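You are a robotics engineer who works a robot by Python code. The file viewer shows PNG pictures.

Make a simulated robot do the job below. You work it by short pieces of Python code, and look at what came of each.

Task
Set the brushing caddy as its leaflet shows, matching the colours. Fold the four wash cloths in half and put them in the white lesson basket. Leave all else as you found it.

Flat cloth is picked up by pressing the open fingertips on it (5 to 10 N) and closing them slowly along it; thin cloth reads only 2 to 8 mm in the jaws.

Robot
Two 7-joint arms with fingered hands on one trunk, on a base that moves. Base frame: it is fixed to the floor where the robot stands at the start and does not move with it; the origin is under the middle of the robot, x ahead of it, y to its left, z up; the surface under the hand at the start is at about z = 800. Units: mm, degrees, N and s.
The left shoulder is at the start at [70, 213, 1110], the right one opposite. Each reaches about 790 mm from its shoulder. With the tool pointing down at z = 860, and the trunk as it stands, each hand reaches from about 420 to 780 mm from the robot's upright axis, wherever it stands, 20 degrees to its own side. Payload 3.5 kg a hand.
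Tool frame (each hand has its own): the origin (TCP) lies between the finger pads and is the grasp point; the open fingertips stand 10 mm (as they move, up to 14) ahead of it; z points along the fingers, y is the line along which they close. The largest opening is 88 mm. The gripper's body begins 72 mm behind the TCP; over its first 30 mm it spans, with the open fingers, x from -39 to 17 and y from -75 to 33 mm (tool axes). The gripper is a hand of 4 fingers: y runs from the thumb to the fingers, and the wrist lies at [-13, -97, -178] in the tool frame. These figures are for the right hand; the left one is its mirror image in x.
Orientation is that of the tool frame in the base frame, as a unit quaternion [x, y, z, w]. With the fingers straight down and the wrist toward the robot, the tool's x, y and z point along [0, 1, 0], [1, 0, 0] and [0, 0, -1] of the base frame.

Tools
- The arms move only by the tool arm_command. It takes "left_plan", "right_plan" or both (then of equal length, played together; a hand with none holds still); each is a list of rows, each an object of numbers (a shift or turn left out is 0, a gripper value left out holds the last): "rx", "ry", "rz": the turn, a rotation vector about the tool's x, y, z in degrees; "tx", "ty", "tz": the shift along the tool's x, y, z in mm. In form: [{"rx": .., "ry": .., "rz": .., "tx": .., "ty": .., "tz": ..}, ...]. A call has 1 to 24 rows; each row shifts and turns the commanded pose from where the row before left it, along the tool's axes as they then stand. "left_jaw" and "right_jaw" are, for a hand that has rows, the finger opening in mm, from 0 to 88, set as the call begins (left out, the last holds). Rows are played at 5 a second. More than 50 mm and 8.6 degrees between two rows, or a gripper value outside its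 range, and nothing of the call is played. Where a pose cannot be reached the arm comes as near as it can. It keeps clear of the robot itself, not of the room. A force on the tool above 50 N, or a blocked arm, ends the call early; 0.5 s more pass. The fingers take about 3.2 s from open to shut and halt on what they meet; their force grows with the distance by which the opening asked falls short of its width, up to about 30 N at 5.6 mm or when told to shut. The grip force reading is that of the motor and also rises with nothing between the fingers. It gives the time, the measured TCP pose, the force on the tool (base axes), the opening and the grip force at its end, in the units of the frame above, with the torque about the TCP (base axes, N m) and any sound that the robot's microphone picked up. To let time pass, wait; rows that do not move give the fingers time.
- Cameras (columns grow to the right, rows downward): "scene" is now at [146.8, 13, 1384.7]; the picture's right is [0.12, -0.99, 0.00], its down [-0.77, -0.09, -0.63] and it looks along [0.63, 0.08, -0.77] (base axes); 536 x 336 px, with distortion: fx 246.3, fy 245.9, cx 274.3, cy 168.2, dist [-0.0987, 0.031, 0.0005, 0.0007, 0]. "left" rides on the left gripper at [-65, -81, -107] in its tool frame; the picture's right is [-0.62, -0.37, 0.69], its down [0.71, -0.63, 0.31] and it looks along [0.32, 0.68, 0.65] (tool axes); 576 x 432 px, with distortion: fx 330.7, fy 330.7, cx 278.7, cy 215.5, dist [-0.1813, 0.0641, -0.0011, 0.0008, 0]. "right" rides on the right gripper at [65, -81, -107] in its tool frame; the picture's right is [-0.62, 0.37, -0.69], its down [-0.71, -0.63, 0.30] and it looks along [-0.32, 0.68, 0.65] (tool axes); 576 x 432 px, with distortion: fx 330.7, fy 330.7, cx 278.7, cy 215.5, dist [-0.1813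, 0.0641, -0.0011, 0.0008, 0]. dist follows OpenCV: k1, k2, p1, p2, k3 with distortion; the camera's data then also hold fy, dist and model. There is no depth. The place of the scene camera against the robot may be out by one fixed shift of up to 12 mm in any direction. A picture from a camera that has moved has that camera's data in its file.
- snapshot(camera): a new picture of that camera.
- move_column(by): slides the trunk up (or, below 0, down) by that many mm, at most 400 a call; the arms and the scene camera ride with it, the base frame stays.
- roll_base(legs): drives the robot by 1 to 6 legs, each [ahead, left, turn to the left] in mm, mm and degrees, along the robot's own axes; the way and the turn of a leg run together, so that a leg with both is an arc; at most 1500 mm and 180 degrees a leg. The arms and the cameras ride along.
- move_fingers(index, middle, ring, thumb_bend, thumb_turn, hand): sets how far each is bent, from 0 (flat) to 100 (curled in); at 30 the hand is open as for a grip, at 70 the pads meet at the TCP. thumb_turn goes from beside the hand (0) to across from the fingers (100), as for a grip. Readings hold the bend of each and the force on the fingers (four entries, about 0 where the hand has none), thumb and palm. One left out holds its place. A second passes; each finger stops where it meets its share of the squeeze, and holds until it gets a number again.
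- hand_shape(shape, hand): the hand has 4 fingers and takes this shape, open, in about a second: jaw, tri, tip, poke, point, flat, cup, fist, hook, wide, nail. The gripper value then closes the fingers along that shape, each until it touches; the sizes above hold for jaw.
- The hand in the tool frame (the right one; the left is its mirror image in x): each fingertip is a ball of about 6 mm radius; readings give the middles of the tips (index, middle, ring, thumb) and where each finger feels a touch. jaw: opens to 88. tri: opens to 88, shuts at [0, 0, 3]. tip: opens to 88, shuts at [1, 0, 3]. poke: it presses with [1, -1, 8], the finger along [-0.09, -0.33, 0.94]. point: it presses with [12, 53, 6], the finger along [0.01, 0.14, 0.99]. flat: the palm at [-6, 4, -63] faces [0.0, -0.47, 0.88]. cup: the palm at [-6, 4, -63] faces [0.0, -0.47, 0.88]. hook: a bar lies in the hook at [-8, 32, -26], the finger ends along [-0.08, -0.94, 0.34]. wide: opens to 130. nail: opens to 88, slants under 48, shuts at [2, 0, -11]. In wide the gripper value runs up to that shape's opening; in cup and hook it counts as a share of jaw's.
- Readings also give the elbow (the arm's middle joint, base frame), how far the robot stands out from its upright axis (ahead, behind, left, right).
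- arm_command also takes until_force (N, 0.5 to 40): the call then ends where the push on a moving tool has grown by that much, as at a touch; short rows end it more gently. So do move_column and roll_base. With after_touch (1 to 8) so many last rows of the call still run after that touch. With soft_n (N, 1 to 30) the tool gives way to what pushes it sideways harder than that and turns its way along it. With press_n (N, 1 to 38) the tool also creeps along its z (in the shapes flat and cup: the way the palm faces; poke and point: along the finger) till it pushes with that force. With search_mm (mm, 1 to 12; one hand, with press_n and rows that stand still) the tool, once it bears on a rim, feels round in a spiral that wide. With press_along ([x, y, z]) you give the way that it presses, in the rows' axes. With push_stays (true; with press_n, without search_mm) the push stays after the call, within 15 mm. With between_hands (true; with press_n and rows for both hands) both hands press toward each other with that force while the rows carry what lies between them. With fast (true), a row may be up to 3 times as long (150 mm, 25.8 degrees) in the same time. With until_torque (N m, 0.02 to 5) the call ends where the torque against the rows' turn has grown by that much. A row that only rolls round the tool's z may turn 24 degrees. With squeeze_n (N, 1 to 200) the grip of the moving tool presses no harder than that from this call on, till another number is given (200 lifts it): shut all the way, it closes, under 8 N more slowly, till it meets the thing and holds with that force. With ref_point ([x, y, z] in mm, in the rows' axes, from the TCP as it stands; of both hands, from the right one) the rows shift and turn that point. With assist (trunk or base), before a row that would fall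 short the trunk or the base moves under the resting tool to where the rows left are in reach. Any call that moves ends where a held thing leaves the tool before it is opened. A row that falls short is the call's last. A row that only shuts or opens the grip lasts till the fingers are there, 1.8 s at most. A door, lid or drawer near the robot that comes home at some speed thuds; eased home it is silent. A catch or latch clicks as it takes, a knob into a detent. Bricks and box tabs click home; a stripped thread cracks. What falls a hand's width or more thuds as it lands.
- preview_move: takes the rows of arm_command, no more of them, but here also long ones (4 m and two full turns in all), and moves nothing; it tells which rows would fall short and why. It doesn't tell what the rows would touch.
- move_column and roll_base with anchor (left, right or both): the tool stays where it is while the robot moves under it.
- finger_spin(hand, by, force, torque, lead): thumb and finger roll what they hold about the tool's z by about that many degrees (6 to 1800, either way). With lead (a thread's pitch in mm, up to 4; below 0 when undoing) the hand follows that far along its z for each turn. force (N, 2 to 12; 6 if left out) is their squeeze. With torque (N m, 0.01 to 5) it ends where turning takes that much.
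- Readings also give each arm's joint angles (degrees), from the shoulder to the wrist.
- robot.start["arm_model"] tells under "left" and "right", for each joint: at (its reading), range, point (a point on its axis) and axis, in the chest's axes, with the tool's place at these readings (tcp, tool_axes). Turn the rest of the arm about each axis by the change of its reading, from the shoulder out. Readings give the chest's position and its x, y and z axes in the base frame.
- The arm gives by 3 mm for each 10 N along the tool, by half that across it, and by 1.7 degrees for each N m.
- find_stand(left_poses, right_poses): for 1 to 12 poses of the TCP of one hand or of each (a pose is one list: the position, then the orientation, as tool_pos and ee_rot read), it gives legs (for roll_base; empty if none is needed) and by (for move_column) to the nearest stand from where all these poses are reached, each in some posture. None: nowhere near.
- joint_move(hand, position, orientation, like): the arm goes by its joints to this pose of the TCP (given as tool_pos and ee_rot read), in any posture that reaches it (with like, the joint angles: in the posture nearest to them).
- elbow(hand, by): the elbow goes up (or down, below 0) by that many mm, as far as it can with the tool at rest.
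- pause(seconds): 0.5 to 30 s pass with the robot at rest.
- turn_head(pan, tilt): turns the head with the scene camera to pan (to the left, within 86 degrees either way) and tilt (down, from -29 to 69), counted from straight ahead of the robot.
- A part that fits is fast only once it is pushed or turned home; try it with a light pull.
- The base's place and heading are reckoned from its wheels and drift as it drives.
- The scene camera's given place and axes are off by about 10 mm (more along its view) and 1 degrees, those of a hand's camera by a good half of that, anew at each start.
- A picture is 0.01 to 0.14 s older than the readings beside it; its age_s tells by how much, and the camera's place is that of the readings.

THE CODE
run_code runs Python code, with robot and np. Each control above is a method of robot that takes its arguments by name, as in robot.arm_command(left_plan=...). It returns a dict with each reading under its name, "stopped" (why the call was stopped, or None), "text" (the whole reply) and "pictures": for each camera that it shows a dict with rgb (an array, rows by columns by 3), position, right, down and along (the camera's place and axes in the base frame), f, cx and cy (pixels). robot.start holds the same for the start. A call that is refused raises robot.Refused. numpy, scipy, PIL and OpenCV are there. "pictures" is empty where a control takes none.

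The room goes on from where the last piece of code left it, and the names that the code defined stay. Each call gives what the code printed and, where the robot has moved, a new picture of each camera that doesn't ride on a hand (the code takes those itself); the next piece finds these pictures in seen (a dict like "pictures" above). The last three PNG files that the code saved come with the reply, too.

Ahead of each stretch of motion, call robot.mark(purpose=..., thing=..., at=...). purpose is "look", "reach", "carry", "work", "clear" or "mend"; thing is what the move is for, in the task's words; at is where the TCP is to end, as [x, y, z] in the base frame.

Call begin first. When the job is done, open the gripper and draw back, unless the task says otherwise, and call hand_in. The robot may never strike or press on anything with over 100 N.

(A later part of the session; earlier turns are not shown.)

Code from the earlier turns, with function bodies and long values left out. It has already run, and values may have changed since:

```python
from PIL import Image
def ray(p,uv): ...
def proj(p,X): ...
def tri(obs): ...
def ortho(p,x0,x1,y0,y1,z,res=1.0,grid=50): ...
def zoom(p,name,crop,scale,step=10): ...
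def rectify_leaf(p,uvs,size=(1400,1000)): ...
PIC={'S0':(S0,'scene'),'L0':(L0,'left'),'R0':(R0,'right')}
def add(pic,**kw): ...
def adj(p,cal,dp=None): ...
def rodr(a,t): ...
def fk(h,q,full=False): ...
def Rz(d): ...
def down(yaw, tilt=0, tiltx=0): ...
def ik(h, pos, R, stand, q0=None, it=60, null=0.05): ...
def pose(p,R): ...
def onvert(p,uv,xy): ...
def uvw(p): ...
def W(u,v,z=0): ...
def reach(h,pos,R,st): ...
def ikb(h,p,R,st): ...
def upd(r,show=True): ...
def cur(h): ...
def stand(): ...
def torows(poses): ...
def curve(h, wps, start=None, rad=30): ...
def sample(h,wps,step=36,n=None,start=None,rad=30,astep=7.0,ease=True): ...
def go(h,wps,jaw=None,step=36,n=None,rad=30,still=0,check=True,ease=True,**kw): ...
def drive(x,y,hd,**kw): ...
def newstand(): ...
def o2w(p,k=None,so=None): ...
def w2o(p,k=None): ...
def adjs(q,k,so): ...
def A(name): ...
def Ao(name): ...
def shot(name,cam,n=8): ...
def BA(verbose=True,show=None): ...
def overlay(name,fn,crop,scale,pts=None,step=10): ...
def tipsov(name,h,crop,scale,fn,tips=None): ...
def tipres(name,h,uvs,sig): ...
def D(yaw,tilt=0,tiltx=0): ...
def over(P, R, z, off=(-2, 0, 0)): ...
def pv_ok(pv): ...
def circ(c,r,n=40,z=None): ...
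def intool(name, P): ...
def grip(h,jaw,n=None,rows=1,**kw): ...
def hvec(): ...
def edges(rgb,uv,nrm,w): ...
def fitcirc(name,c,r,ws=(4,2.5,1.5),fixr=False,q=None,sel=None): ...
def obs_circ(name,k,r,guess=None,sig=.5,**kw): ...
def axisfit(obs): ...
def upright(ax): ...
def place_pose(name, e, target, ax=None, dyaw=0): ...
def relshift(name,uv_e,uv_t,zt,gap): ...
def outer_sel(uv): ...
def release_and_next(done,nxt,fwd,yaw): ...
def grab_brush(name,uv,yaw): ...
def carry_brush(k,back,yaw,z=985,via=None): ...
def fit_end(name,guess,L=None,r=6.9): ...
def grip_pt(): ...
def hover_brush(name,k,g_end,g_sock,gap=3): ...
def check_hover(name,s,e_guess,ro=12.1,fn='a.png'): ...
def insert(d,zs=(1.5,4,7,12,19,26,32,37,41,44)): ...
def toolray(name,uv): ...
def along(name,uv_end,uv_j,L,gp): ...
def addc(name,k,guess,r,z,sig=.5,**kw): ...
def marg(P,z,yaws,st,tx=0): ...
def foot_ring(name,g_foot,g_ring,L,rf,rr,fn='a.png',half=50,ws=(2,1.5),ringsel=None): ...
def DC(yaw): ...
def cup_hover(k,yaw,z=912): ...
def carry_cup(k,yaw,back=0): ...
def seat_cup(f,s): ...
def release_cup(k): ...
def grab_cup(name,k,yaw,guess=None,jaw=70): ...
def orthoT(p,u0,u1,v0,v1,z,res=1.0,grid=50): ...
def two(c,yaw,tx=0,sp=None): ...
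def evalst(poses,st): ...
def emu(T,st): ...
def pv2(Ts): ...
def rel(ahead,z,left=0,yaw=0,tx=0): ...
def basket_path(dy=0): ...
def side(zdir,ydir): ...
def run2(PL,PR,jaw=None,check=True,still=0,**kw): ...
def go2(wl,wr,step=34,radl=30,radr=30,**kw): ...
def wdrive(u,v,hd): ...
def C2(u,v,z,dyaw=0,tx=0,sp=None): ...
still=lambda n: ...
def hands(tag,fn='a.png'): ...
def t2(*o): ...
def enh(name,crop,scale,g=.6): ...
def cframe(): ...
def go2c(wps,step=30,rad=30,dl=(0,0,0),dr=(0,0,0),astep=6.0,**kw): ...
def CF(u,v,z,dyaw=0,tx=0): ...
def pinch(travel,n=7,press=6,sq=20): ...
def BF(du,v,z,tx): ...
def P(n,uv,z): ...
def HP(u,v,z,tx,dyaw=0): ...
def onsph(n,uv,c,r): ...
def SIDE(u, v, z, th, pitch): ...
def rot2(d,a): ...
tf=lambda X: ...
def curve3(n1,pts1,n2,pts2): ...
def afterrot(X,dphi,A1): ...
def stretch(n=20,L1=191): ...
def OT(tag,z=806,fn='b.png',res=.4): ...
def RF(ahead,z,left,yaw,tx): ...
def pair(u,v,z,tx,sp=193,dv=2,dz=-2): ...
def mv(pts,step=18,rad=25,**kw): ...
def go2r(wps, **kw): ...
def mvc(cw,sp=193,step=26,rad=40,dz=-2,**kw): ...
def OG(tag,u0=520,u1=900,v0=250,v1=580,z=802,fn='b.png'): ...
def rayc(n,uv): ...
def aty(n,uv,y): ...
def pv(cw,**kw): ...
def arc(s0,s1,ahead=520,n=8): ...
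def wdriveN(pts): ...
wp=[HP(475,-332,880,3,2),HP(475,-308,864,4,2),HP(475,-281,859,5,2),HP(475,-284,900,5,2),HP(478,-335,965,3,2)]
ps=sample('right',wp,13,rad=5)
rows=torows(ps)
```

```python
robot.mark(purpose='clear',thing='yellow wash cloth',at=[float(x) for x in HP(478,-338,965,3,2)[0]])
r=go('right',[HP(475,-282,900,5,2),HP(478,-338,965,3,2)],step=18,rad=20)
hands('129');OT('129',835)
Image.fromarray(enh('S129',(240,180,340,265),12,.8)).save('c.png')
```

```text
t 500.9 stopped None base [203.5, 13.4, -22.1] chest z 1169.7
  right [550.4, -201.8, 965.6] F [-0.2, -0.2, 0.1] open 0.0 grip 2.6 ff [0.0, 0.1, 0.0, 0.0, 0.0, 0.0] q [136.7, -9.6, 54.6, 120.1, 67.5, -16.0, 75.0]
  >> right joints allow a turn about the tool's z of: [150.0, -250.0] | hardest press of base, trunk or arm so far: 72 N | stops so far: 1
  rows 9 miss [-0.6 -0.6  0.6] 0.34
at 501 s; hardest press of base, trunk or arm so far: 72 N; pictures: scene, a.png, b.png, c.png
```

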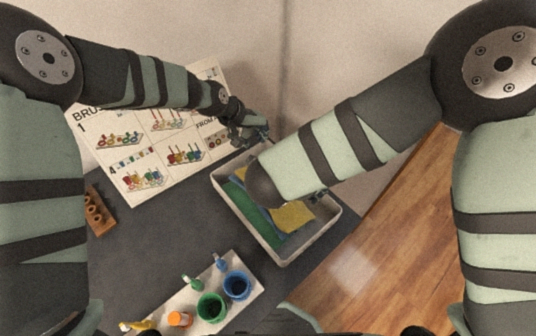

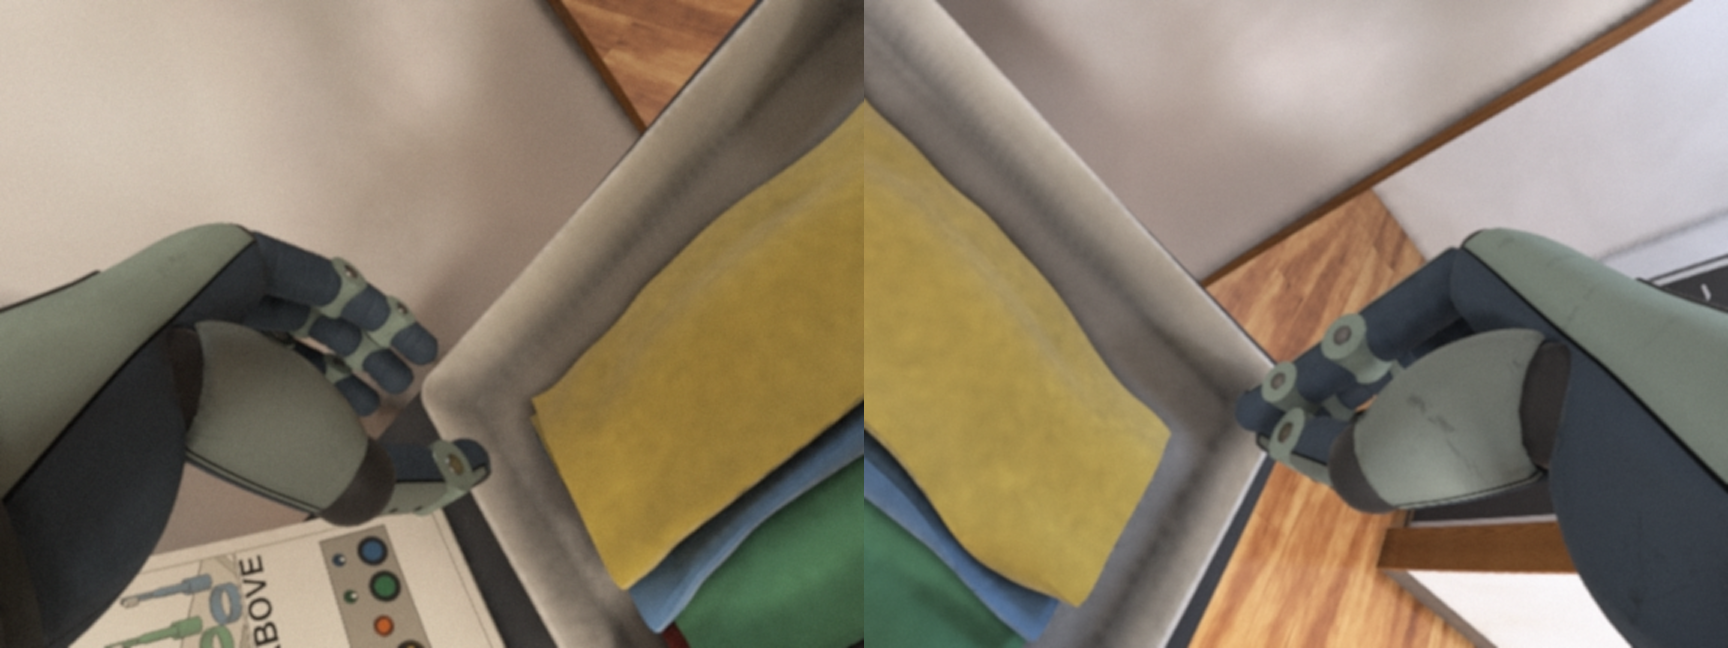

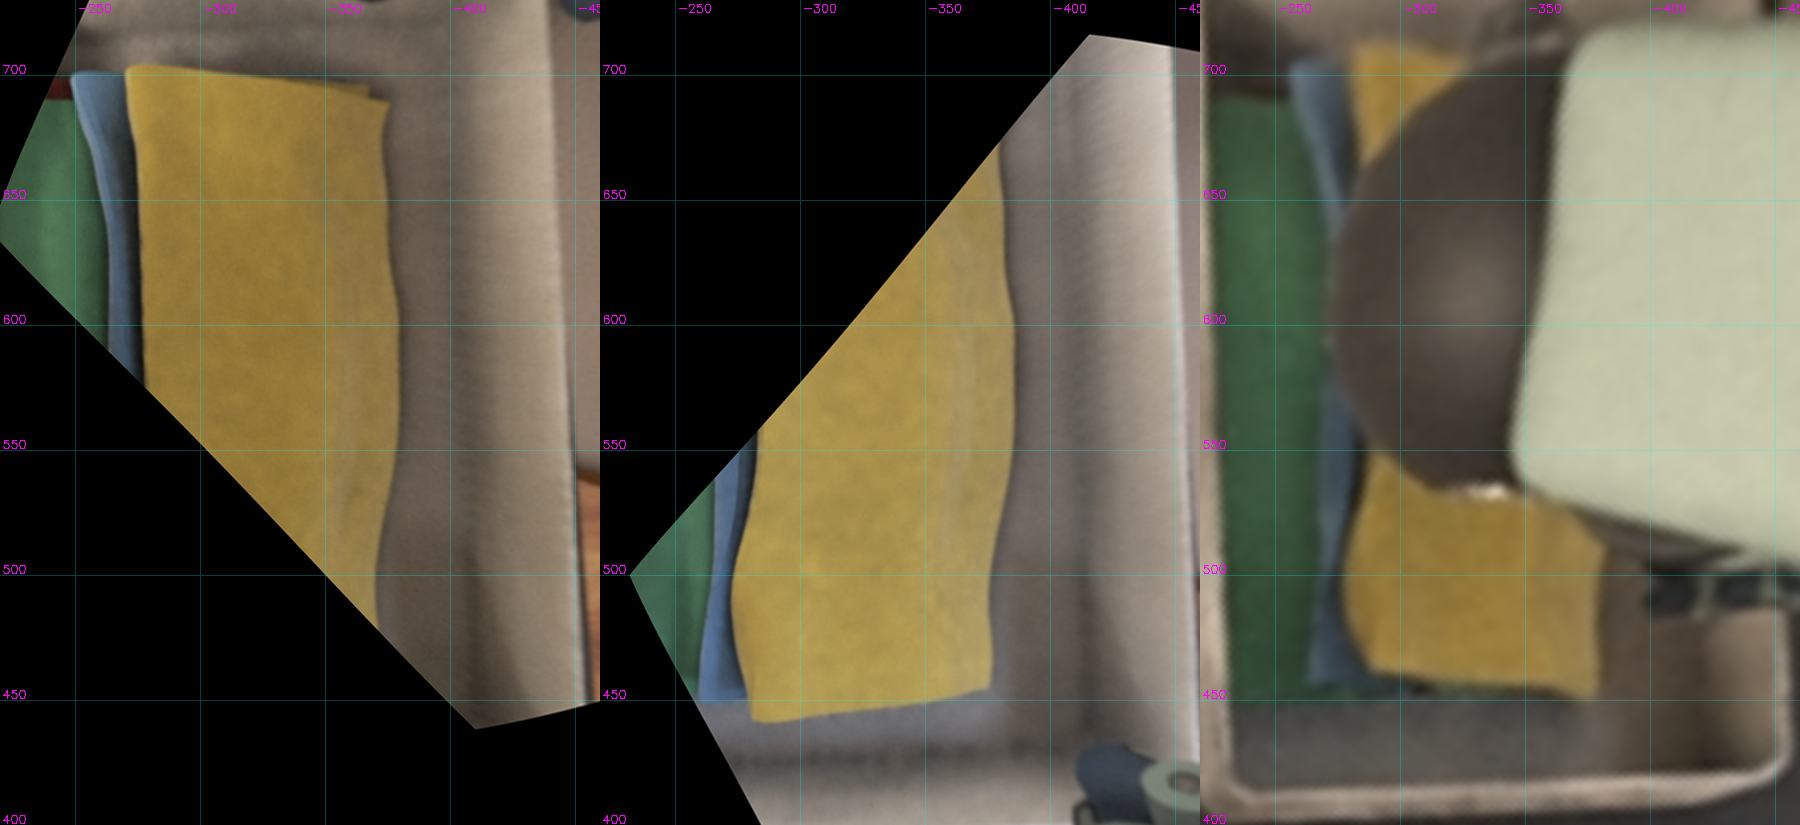

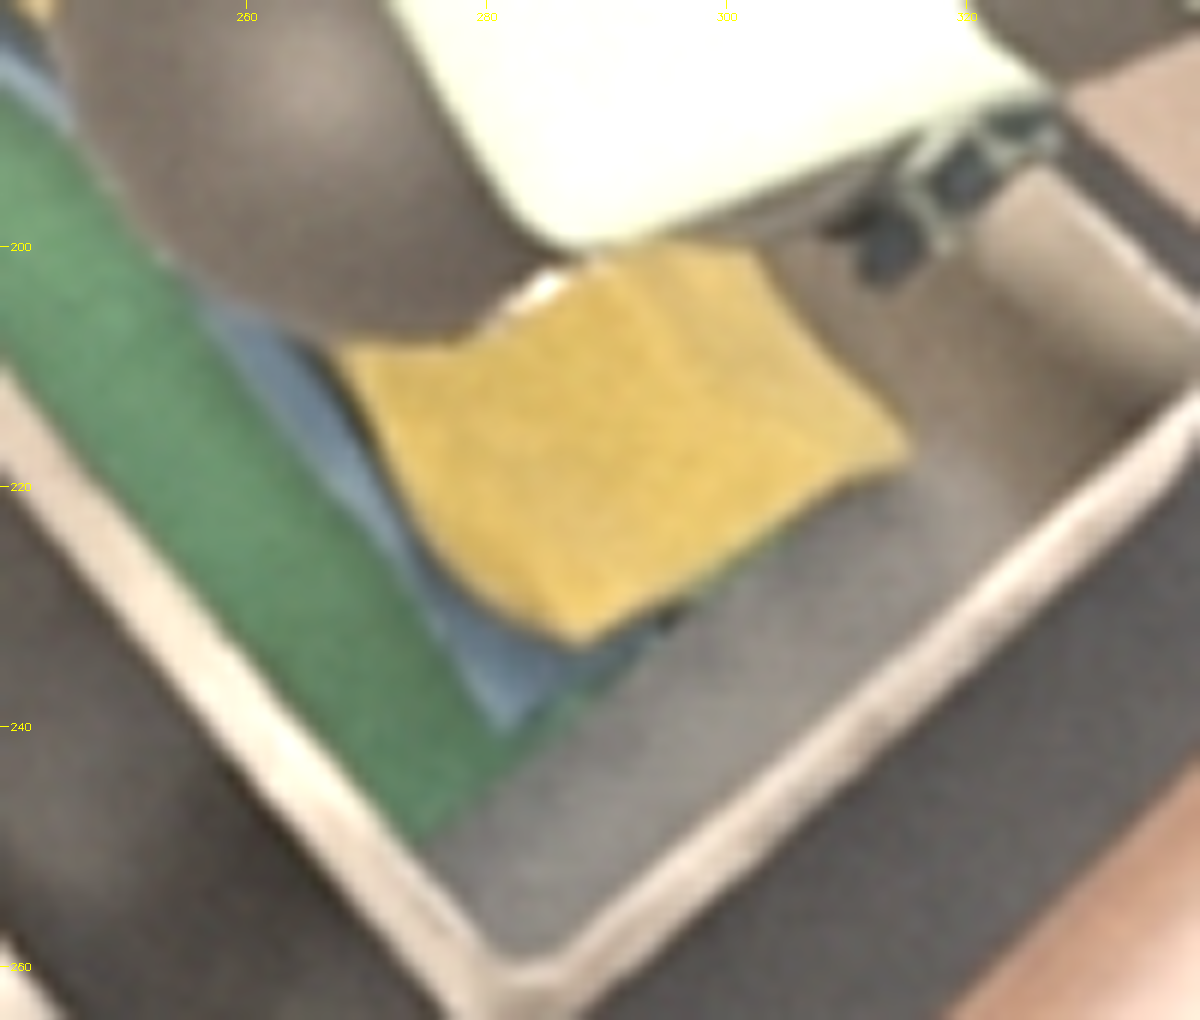

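```python
cw=[RF(505,1070,0,0,0)]
robot.mark(purpose='clear',thing='white lesson basket',at=[float(x) for x in cw[0][0]])
print(pv(cw,step=28,sp=235,dz=0))
r=mvc(cw,step=28,sp=235,dz=0,jaw=80)
hands('130');OT('130',835)
Image.fromarray(zoom(PIC['S130'][0],None,(40,40,400,336),3.6,0)).save('c.png')
```

```text
10 every row is in reach
t 503.4 stopped None base [203.5, 13.4, -22.1] chest z 1169.7
  right [626.8, -285.8, 1068.6] F [0.1, 0.1, 0.3] open 77.7 grip 0.0 ff [0.0, 0.0, 0.1, 0.0, 0.0, 0.0] q [148.0, 20.0, 43.9, 116.2, 47.1, -2.6, -1.2]
  left [715.1, -68.0, 1070.3] F [-0.2, -0.6, -1.3] open 80.8 grip 0.0 ff [0.1, 0.0, 0.0, 0.0, 0.1, 0.1] q [160.2, 1.9, 22.1, 118.1, 19.5, -6.7, 8.6]
  >> left joints allow a turn about the tool's z of: [240.0, -50.0] | right joints allow a turn about the tool's z of: [80.0, -240.0] | hardest press of base, trunk or arm so far: 72 N | stops so far: 1
  rows 10 miss [-0.5 -0.3  0.3] [-0.4 -0.3 -1.4] elbows [467.0, 136.9, 1438.9] [313.8, -347.9, 1400.3]
at 503 s; hardest press of base, trunk or arm so far: 72 N; pictures: scene, a.png, b.png, c.png
```

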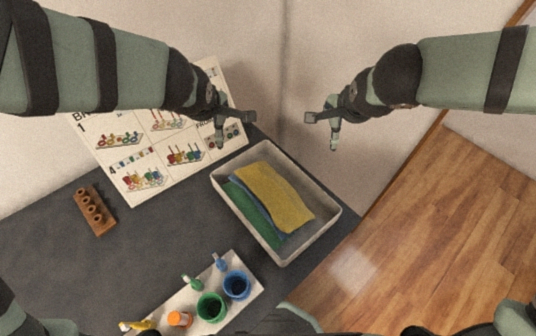

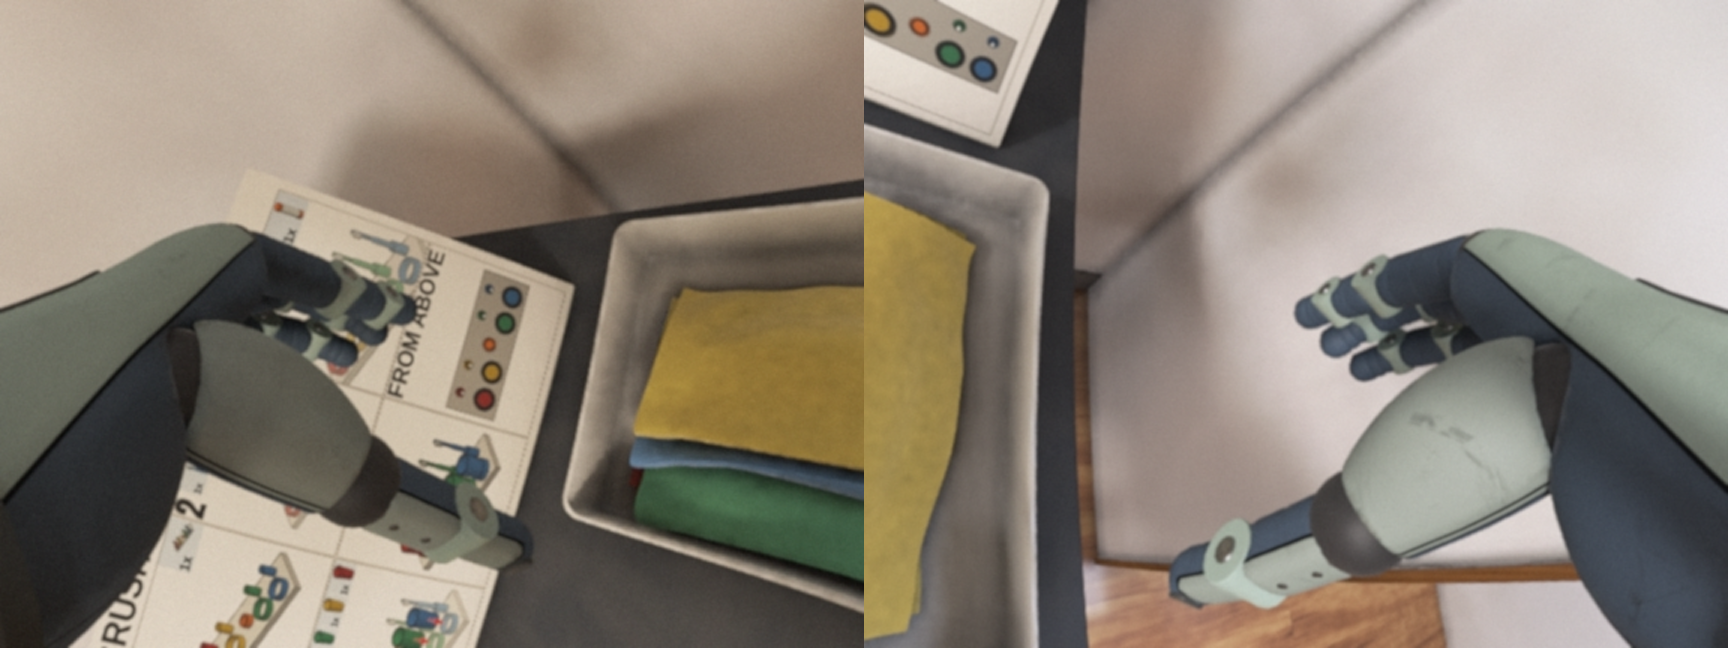

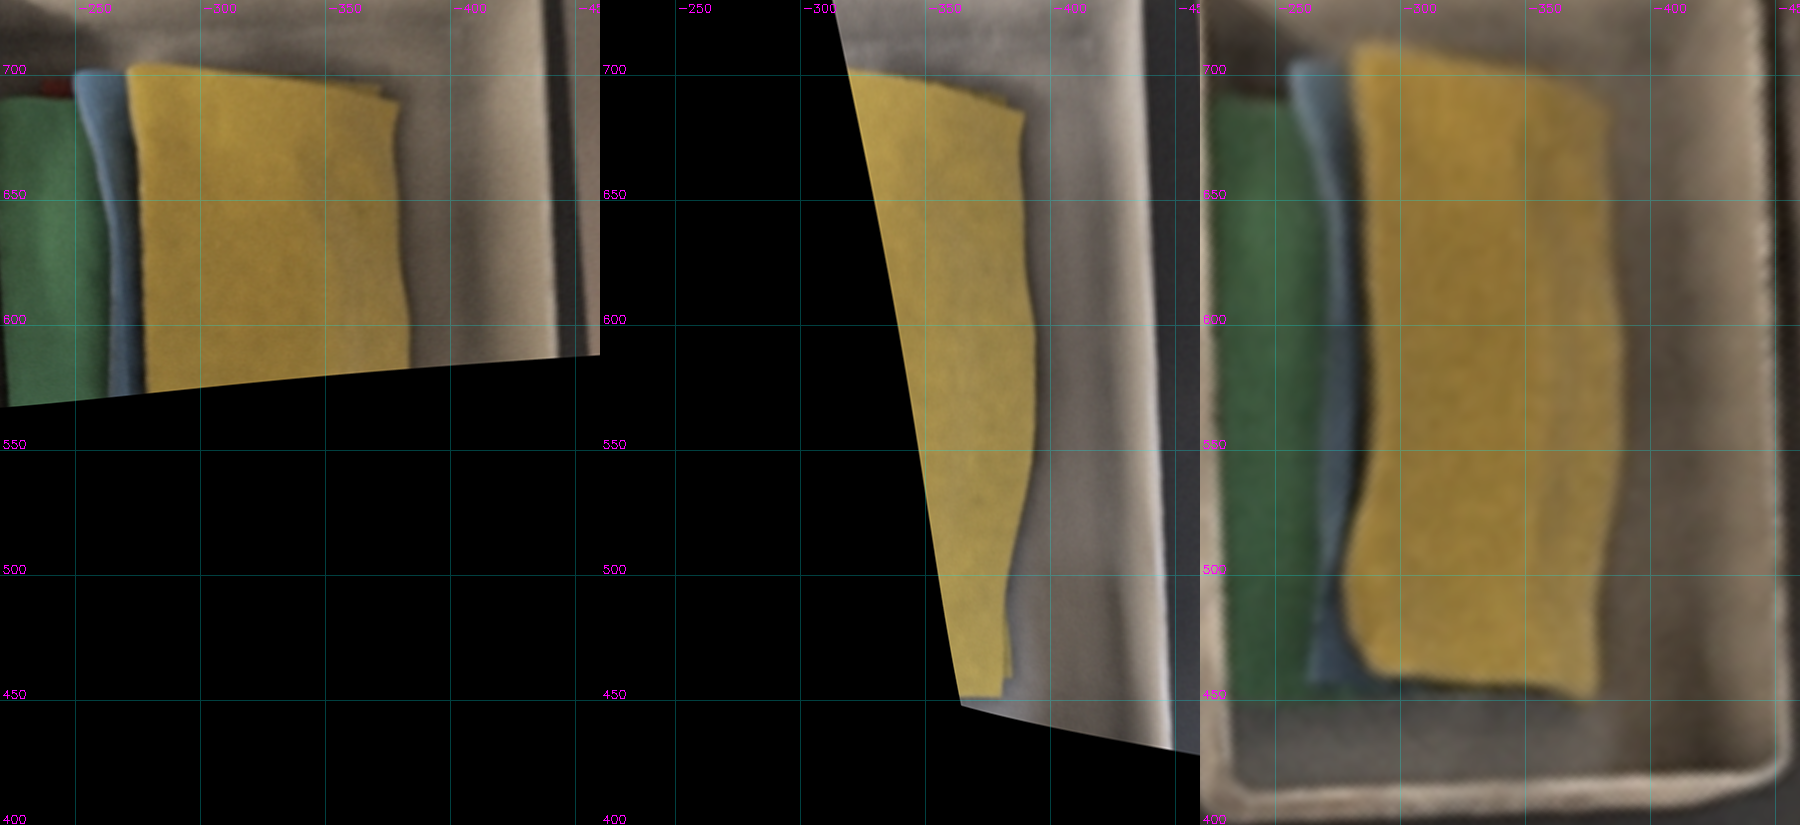

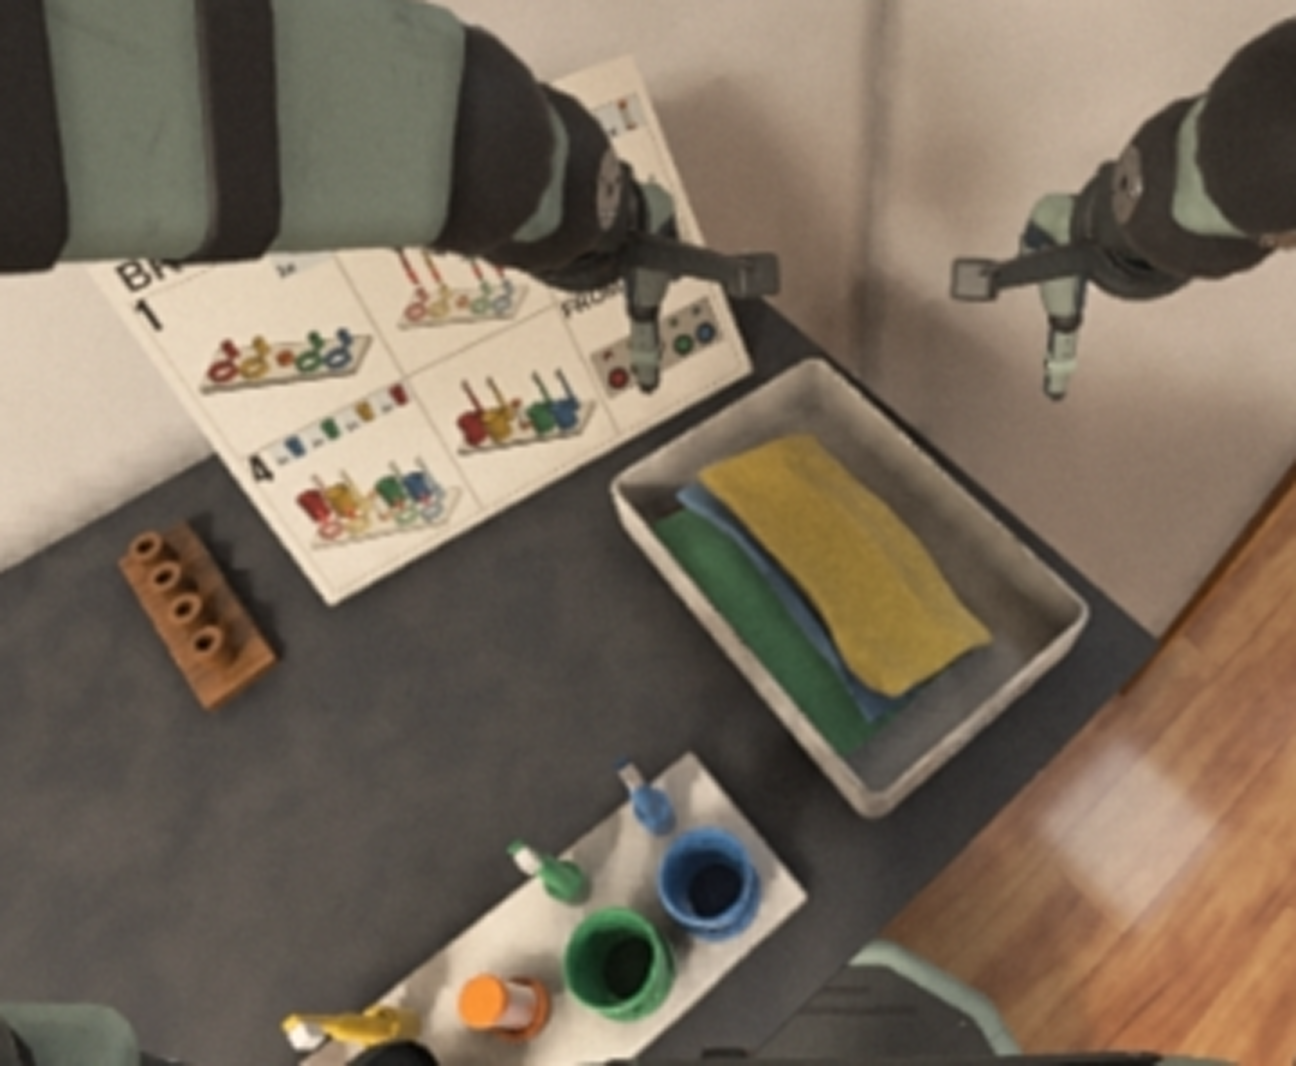

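```python
robot.mark(purpose='look',thing='brushing caddy',at=[float(x) for x in cur('right')[0]])
r=upd(robot.turn_head(pan=42,tilt=62),False)
shot('S131','scene',8)
Image.fromarray(zoom(PIC['S131'][0],None,(100,40,500,320),3.6,0)).save('a.png')
print(r['text'][-300:])
```

```text
x, y, heading: [203.5, 13.4, -22.1]
stands out: [570.0, 260.0, 270.0, 370.0]
chest position: [208.8, 13.4, 1169.8]
chest axes: [[0.9251, -0.3798, -0.0028], [0.3798, 0.9251, 0.0002], [0.0025, -0.0013, 1.0]]
head pan, tilt: [42.0, 62.0]
hardest press of base, trunk or arm so far: 72 N
stops so far: 1
at 505 s; hardest press of base, trunk or arm so far: 72 N; pictures: scene, a.png
```

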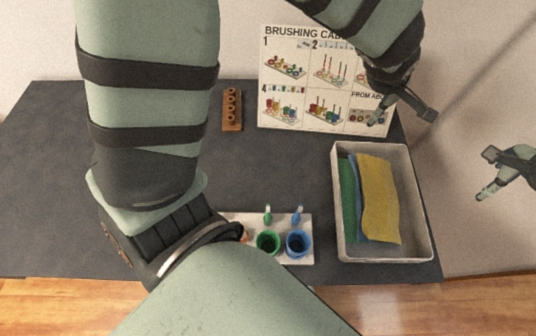

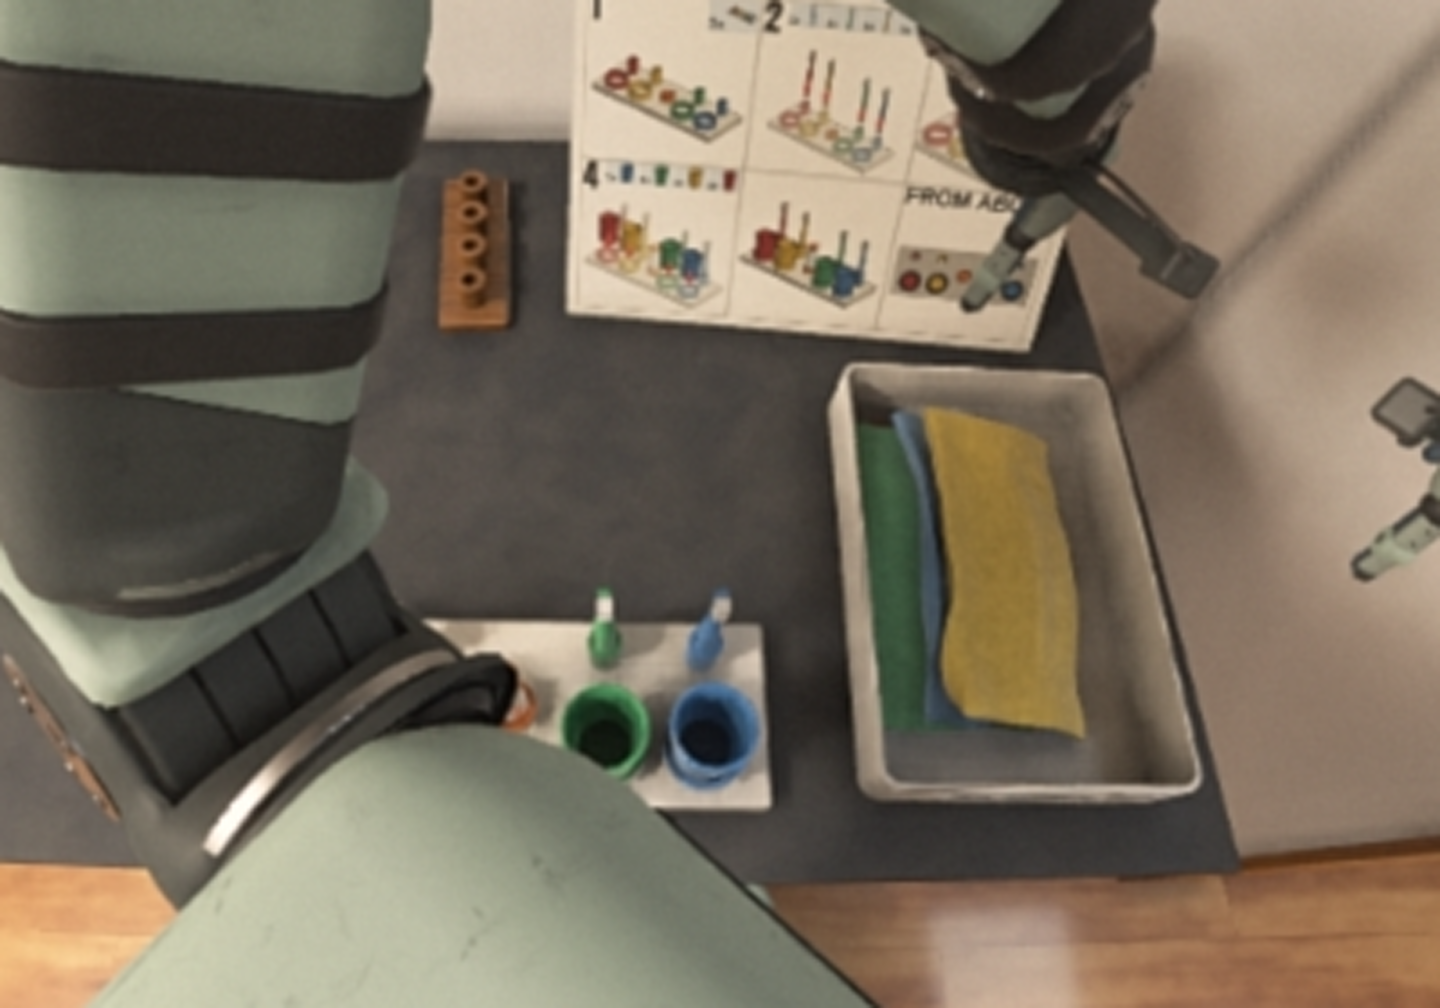

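Request:
hand_in()

```text
Handed in.
```

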